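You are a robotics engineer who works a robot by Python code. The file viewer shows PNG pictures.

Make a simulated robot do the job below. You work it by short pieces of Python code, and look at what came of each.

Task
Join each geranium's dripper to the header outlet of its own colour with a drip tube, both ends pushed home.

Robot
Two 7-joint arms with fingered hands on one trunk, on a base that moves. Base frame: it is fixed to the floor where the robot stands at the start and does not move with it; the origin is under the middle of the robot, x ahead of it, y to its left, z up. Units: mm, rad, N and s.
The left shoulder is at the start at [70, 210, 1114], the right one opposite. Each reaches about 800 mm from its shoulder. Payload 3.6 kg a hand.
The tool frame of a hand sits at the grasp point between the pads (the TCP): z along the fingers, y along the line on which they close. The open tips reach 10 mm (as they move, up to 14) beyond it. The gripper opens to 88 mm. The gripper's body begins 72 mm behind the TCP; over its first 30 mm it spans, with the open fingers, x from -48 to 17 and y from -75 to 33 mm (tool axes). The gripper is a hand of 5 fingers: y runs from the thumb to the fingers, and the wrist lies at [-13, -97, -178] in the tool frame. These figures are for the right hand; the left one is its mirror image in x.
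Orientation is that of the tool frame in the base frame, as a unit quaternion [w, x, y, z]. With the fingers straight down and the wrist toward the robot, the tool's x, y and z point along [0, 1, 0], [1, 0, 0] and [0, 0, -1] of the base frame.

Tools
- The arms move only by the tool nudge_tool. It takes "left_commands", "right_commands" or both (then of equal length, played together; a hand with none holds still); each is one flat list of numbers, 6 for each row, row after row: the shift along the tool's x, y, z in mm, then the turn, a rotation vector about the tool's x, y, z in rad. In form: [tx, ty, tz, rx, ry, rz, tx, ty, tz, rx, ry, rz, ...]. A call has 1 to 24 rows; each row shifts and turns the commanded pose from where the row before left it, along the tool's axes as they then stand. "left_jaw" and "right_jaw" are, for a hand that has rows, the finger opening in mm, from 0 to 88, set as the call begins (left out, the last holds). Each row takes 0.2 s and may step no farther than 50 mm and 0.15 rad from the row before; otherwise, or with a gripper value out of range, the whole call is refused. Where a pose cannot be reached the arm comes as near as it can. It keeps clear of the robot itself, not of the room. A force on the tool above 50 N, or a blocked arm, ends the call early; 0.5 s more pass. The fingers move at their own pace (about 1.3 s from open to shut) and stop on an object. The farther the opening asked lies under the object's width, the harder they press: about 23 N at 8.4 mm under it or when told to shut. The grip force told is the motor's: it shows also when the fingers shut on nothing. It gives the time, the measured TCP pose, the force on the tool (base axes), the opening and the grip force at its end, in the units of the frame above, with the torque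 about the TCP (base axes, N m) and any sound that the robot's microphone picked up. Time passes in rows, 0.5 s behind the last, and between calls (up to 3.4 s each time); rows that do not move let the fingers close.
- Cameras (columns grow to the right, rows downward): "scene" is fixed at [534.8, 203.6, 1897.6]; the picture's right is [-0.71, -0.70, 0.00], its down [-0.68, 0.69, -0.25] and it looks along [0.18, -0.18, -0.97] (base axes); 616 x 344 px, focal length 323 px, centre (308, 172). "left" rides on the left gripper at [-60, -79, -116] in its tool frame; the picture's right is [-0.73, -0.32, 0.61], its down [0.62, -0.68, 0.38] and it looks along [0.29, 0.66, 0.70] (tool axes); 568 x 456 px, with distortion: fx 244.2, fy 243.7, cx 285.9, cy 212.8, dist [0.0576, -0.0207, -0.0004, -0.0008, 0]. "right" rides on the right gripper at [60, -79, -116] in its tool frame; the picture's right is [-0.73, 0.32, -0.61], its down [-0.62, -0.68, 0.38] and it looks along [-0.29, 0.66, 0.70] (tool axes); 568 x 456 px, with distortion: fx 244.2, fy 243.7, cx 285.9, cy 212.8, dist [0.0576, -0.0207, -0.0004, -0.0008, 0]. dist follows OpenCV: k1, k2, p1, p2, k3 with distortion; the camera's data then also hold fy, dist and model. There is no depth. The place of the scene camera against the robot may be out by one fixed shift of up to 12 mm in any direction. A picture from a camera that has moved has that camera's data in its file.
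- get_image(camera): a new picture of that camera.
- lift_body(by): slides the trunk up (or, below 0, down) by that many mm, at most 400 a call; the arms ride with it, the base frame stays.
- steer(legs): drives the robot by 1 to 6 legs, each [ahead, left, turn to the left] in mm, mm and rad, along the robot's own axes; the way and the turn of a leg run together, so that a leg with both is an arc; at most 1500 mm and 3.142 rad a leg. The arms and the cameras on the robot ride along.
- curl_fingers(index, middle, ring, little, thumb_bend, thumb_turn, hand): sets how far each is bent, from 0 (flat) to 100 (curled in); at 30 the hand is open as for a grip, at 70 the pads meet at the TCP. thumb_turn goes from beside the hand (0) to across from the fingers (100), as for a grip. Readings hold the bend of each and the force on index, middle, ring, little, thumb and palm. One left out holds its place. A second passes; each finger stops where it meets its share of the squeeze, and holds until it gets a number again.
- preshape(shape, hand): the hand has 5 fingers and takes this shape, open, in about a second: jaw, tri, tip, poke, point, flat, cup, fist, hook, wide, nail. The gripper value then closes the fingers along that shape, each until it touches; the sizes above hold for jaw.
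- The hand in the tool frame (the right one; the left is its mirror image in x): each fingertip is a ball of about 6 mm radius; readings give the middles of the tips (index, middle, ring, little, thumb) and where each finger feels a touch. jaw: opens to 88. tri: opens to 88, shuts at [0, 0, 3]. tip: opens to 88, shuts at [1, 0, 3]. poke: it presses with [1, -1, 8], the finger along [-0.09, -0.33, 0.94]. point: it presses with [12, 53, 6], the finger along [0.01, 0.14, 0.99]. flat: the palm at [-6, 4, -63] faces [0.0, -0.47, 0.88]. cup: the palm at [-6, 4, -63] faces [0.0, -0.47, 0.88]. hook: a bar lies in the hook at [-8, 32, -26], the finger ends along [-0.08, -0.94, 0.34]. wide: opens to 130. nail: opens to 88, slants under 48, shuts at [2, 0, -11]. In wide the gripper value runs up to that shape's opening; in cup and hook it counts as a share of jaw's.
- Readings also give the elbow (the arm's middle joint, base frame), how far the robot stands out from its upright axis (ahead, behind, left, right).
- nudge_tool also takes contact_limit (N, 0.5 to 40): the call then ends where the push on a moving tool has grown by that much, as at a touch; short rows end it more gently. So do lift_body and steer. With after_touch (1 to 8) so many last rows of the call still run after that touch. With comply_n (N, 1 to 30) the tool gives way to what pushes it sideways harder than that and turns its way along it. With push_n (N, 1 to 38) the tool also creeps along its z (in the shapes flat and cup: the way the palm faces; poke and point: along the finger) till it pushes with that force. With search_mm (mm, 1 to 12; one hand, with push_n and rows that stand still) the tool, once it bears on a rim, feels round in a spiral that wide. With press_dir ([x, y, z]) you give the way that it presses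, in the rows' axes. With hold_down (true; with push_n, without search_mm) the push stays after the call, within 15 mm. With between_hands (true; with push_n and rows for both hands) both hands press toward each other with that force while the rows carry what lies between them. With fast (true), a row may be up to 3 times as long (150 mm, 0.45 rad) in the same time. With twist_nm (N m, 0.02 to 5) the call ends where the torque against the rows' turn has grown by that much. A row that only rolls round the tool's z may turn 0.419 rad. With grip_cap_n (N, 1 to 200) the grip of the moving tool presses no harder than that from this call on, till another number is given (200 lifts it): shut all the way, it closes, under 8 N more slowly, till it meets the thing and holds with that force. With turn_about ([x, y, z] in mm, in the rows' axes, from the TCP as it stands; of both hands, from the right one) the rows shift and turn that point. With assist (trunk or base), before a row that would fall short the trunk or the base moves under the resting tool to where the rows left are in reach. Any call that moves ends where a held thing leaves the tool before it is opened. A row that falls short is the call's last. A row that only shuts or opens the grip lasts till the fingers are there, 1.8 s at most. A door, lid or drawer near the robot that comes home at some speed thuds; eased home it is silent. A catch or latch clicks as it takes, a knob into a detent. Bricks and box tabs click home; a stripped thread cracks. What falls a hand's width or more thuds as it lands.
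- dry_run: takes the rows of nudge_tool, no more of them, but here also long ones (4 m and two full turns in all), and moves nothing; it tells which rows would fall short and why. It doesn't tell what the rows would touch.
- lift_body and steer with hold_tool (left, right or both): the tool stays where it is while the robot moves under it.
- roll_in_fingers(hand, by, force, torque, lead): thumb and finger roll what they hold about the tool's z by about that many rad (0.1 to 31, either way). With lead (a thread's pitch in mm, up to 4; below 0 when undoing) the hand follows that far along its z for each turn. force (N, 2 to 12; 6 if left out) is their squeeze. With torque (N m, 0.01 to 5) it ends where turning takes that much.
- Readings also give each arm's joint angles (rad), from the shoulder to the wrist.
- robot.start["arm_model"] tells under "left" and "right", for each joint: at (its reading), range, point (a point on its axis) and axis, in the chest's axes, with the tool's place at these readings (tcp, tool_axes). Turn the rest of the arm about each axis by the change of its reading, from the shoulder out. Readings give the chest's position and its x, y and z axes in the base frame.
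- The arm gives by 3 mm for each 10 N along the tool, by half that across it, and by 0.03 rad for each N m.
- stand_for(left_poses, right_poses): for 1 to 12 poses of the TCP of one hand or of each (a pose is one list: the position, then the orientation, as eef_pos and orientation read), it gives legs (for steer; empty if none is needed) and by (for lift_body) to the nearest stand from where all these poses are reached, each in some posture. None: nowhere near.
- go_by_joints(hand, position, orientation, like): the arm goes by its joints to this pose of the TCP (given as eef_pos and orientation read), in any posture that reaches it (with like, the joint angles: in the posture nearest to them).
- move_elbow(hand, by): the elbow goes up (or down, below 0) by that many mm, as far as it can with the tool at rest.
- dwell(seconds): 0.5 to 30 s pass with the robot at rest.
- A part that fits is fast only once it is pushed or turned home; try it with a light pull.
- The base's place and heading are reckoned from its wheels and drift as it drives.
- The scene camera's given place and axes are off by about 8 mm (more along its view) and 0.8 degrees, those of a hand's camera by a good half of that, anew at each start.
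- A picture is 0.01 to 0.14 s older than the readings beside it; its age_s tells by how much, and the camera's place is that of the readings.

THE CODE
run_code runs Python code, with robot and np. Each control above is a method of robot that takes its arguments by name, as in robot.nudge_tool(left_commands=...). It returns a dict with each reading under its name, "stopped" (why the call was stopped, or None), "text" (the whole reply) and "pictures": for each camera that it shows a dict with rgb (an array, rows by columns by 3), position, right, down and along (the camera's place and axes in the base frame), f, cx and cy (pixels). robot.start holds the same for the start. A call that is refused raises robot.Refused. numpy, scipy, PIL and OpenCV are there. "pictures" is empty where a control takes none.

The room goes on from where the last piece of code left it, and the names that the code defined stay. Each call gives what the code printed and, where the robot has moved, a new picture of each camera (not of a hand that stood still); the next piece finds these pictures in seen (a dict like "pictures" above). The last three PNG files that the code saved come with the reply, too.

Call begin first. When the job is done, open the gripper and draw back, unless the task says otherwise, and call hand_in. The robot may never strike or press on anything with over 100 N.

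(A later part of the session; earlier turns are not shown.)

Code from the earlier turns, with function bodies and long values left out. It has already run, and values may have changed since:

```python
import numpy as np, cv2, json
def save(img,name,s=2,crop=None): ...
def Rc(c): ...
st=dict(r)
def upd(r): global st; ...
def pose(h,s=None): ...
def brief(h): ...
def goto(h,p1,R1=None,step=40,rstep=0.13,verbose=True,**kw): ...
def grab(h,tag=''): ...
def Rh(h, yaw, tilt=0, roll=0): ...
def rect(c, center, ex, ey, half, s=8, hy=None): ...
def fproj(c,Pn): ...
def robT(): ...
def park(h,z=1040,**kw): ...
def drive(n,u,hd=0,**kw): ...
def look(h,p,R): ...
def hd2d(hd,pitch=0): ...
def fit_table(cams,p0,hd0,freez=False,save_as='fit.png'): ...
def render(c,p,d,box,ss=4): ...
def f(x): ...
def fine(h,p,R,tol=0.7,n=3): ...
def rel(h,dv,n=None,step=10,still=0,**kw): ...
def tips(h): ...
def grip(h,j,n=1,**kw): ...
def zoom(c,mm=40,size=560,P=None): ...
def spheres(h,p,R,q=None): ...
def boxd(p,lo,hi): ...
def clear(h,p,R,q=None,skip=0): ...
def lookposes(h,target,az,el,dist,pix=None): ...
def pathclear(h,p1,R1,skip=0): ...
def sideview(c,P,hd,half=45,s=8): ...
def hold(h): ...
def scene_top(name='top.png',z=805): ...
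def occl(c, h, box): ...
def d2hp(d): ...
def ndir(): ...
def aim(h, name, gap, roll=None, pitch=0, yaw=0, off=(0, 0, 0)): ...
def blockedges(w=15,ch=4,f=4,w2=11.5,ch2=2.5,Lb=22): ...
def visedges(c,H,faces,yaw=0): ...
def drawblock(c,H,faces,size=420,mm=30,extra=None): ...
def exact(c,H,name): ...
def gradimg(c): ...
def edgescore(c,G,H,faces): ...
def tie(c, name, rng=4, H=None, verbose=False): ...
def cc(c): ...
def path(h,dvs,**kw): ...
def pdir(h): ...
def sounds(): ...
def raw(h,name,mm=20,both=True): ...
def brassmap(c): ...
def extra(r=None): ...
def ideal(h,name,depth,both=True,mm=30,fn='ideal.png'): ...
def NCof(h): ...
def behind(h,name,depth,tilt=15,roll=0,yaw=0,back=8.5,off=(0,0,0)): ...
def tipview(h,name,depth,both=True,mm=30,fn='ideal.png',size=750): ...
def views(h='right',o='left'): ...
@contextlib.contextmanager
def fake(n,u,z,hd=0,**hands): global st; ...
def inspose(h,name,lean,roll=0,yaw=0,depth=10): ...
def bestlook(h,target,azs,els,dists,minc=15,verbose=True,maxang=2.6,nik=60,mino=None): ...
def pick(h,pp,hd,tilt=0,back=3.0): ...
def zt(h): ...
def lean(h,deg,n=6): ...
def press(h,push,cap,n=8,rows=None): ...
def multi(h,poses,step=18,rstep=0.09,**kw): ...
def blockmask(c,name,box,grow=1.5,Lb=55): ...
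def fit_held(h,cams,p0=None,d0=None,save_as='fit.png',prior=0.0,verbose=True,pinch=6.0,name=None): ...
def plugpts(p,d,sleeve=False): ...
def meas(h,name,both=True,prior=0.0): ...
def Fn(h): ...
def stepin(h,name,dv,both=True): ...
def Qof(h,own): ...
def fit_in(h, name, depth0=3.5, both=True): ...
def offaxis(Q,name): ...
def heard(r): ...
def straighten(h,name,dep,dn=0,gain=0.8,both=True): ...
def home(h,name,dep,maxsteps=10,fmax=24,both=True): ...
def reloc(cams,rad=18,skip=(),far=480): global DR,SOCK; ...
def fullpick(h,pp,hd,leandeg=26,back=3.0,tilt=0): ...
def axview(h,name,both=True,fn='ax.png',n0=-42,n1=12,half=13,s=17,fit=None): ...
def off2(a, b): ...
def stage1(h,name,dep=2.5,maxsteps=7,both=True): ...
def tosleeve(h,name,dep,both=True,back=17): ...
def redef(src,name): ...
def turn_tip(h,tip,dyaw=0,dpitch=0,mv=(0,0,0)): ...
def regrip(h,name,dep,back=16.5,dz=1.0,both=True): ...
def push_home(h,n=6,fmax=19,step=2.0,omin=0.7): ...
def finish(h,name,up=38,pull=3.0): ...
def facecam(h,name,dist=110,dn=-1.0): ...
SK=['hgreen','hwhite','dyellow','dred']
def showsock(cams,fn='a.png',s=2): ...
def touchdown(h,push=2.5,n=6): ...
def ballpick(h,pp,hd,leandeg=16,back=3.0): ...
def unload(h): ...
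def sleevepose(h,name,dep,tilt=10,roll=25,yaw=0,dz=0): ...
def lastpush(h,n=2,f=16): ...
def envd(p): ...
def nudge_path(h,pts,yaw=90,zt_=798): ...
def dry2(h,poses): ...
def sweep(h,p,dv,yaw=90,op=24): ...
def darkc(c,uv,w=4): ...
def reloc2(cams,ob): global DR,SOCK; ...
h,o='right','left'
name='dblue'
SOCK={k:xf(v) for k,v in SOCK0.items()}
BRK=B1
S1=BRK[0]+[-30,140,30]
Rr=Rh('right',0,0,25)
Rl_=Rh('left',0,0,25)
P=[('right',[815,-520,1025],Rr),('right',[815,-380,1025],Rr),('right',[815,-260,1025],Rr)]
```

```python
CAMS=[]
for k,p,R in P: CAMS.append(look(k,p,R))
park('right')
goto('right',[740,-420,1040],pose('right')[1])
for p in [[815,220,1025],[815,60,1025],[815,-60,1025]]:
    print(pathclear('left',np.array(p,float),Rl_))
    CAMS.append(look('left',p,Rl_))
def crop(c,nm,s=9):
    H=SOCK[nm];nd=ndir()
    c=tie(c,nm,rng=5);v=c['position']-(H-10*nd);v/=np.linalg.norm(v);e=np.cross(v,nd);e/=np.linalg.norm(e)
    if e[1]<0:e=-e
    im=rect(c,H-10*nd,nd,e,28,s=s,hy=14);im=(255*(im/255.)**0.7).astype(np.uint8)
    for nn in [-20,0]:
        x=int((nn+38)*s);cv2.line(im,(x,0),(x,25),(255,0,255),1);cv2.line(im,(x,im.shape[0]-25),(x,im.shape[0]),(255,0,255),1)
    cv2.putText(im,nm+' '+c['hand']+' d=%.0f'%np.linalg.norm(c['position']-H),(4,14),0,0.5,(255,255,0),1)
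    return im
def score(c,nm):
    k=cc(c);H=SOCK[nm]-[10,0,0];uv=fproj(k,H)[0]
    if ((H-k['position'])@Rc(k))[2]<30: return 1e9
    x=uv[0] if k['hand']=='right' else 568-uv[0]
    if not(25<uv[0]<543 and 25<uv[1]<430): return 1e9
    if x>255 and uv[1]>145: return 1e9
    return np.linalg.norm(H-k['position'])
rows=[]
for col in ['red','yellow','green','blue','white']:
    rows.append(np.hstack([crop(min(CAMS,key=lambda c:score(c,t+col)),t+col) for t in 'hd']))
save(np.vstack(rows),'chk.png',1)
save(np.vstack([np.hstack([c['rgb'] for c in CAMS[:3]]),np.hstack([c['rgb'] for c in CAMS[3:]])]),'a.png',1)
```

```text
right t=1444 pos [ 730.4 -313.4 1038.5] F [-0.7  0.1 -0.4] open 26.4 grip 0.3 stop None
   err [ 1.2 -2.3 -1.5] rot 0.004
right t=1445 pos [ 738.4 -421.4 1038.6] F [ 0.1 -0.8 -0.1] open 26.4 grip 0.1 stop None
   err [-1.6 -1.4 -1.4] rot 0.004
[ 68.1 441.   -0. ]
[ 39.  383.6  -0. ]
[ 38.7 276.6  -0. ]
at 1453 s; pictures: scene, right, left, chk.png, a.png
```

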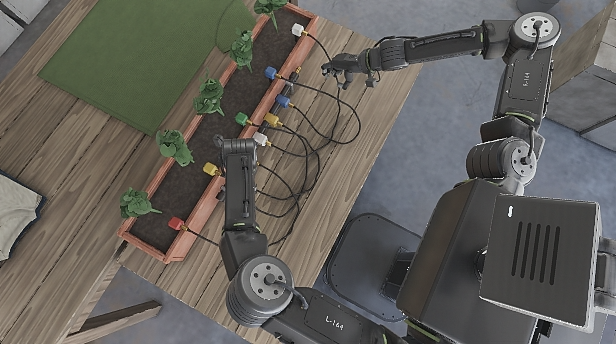

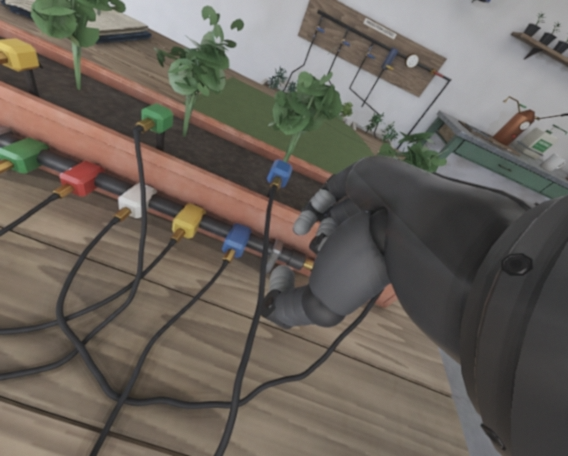

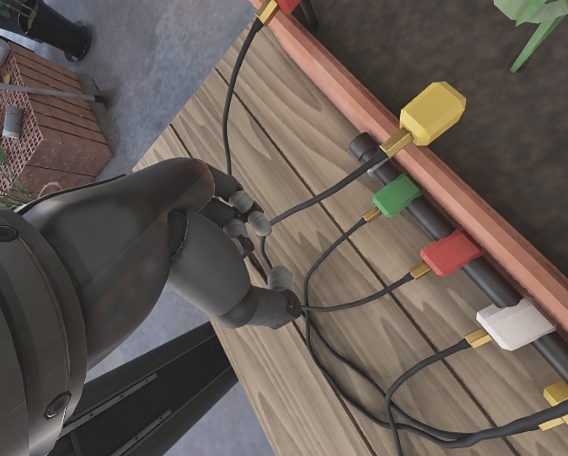

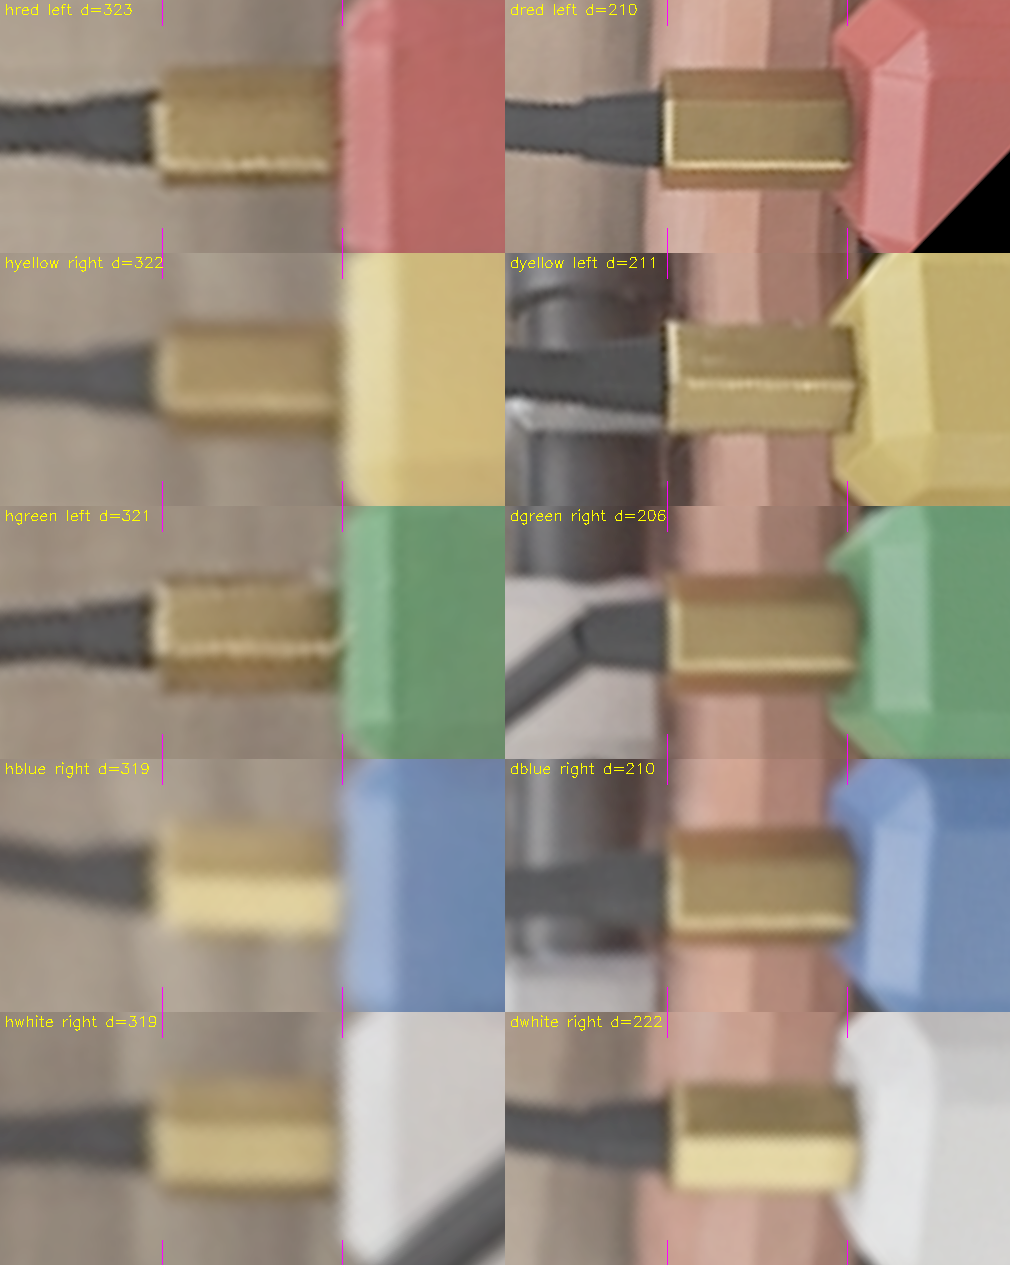

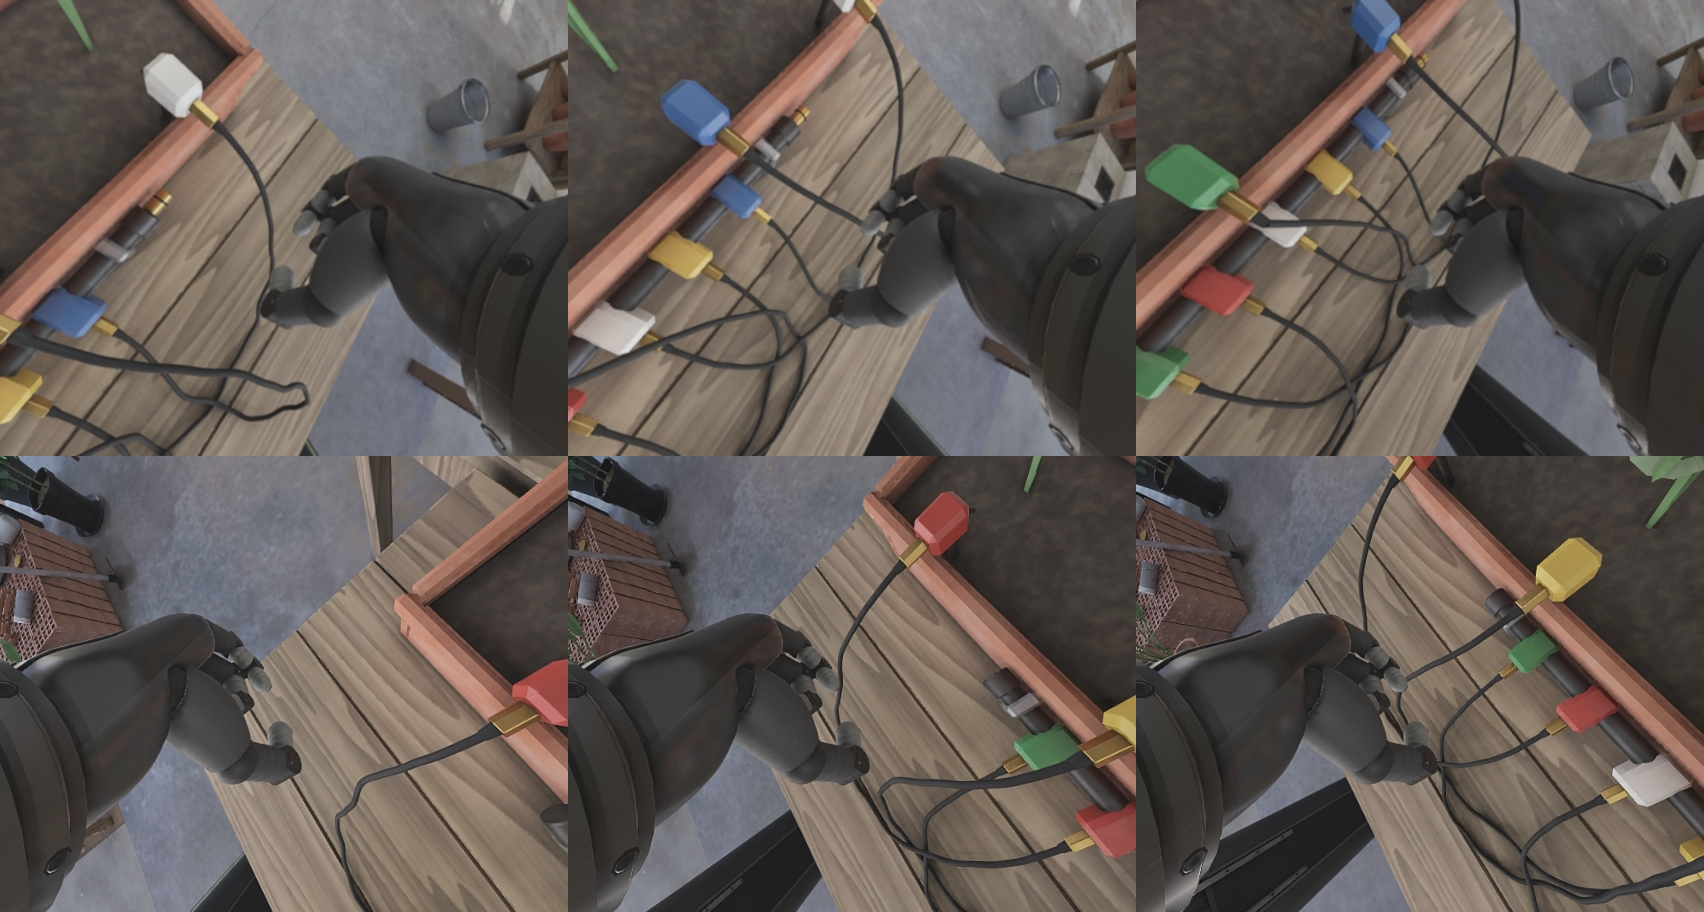

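```python
goto('left',[740,20,1045],Rl_);park('left');park('right')
cA=grab('left');cB=grab('right')
upd(robot.nudge_tool(left_commands=[0]*12,right_commands=[0]*12,left_jaw=80,right_jaw=80))
print(st['stands out'])
n0,u0,_=robT();drive(n0-230,u0,0)
upd(robot.dwell(seconds=3));brief('left');brief('right');print(st['text'][-300:])
scene_top()
save(np.hstack([grab('left')['rgb'],grab('right')['rgb']]),'a.png',1.5) if False else save(cv2.resize(np.hstack([grab('left')['rgb'],grab('right')['rgb']]),None,fx=1.5,fy=1.5,interpolation=cv2.INTER_CUBIC),'a.png',1)
```

```text
left t=1454 pos [ 740.8   21.  1045.5] F [ 0.6 -0.4 -0.2] open 26.9 grip 0.1 stop None
   err [0.8 1.  0.5] rot 0.003
left t=1457 pos [ 730.4  153.8 1038. ] F [ 0.5 -0.2 -0.7] open 26.9 grip 0.0 stop None
   err [ 0.8  4.9 -2. ] rot 0.005
right t=1458 pos [ 730.1 -311.3 1040.5] F [-0.3  0.1  0.1] open 26.4 grip 0.1 stop None
   err [ 0.9 -0.2  0.5] rot 0.004
[543.0, 267.0, 571.0, 572.0]
robot [16.042, -85.268, -0.001] None
left t=1466 pos [ 505.1  149.1 1038.8] F [-0.1 -0.6  1.2] open 79.1 grip 0.1 stop None
right t=1466 pos [ 503.2 -313.7 1040.2] F [ 0.4 -1.   0.3] open 77.5 grip 0.0 stop None
712, 1.618]
right_elbow: [343.6, -505.0, 1273.7]
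trunk travel left (down, up): [-802.0, 138.0]
robot x, y, heading: [39.6, -77.2, 0.287]
stands out: [543.0, 267.0, 571.0, 572.0]
chest position: [39.1, -72.5, 1266.1]
chest axes: [[0.9587, 0.2845, -0.002], [-0.2845, 0.9587, 0.0], [0.002, 0.0006, 1.0]]
at 1466 s; pictures: scene, right, left, top.png, a.png
```

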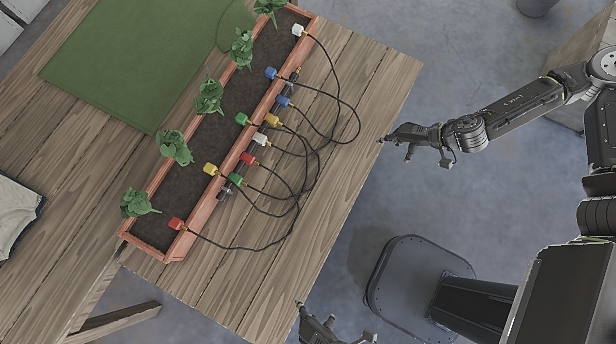

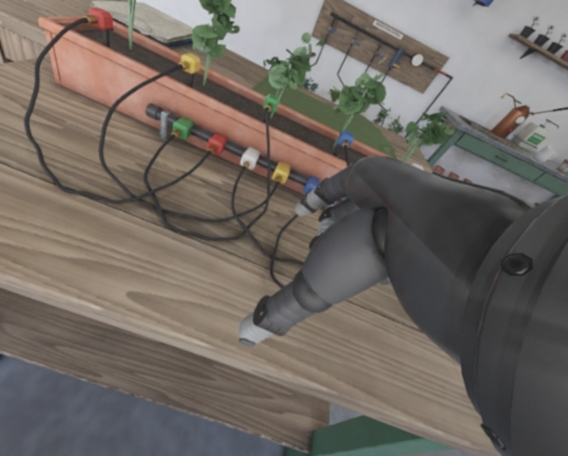

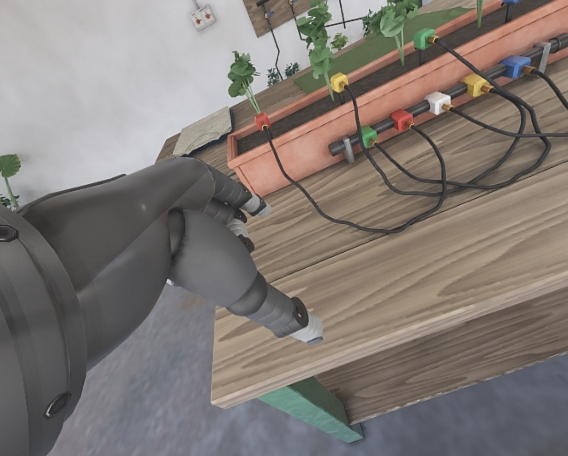

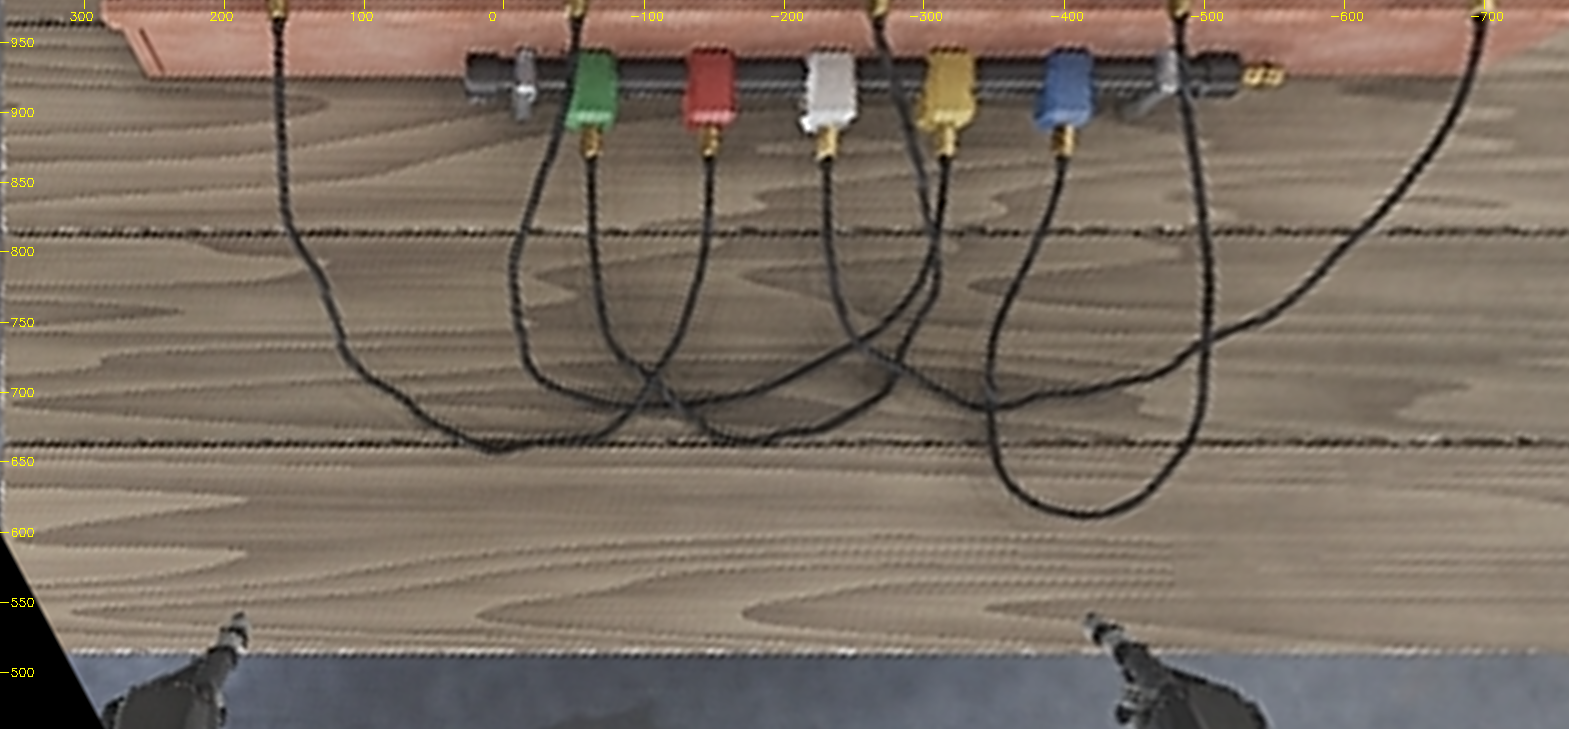

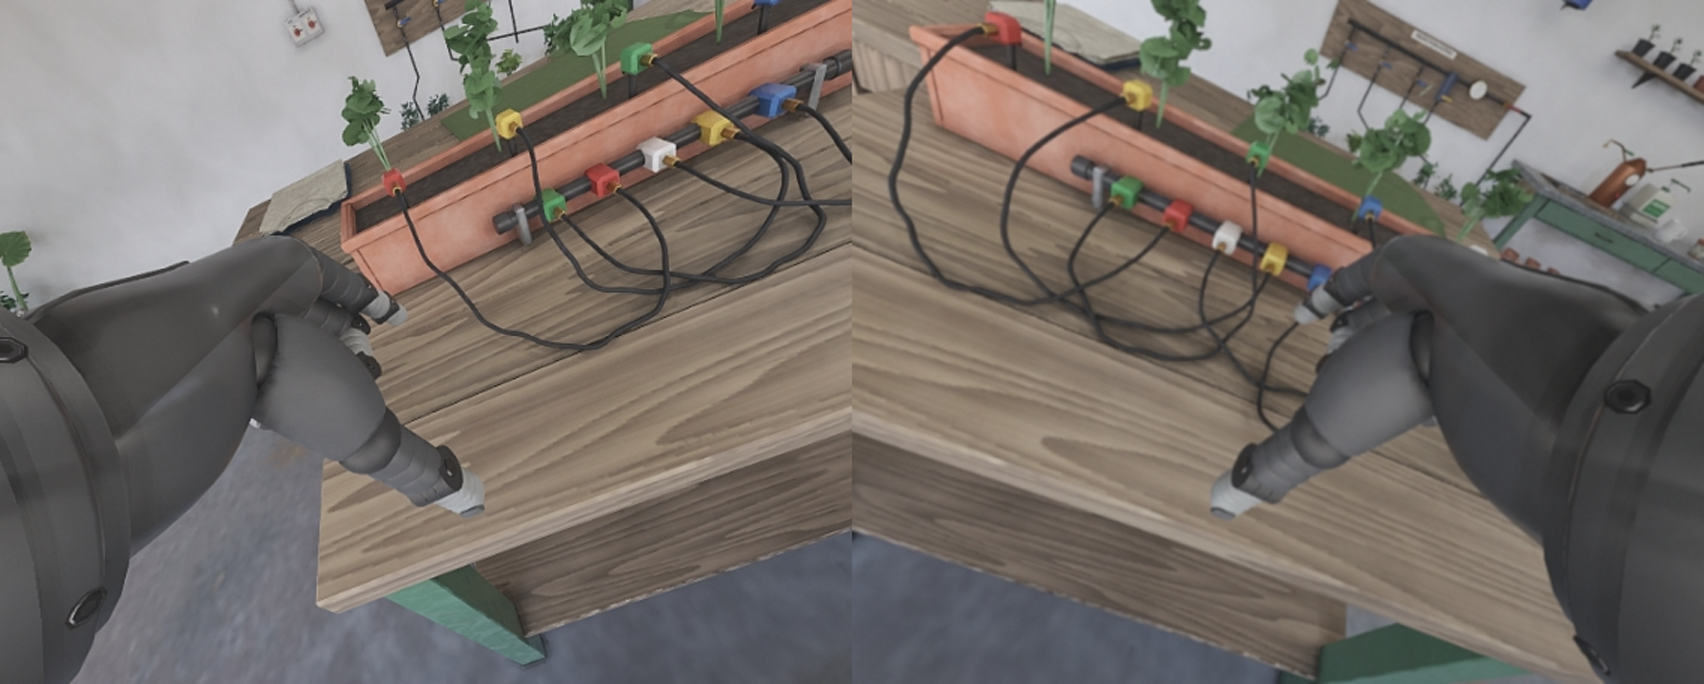

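Request:
hand_in()

```text
Handed in.
```

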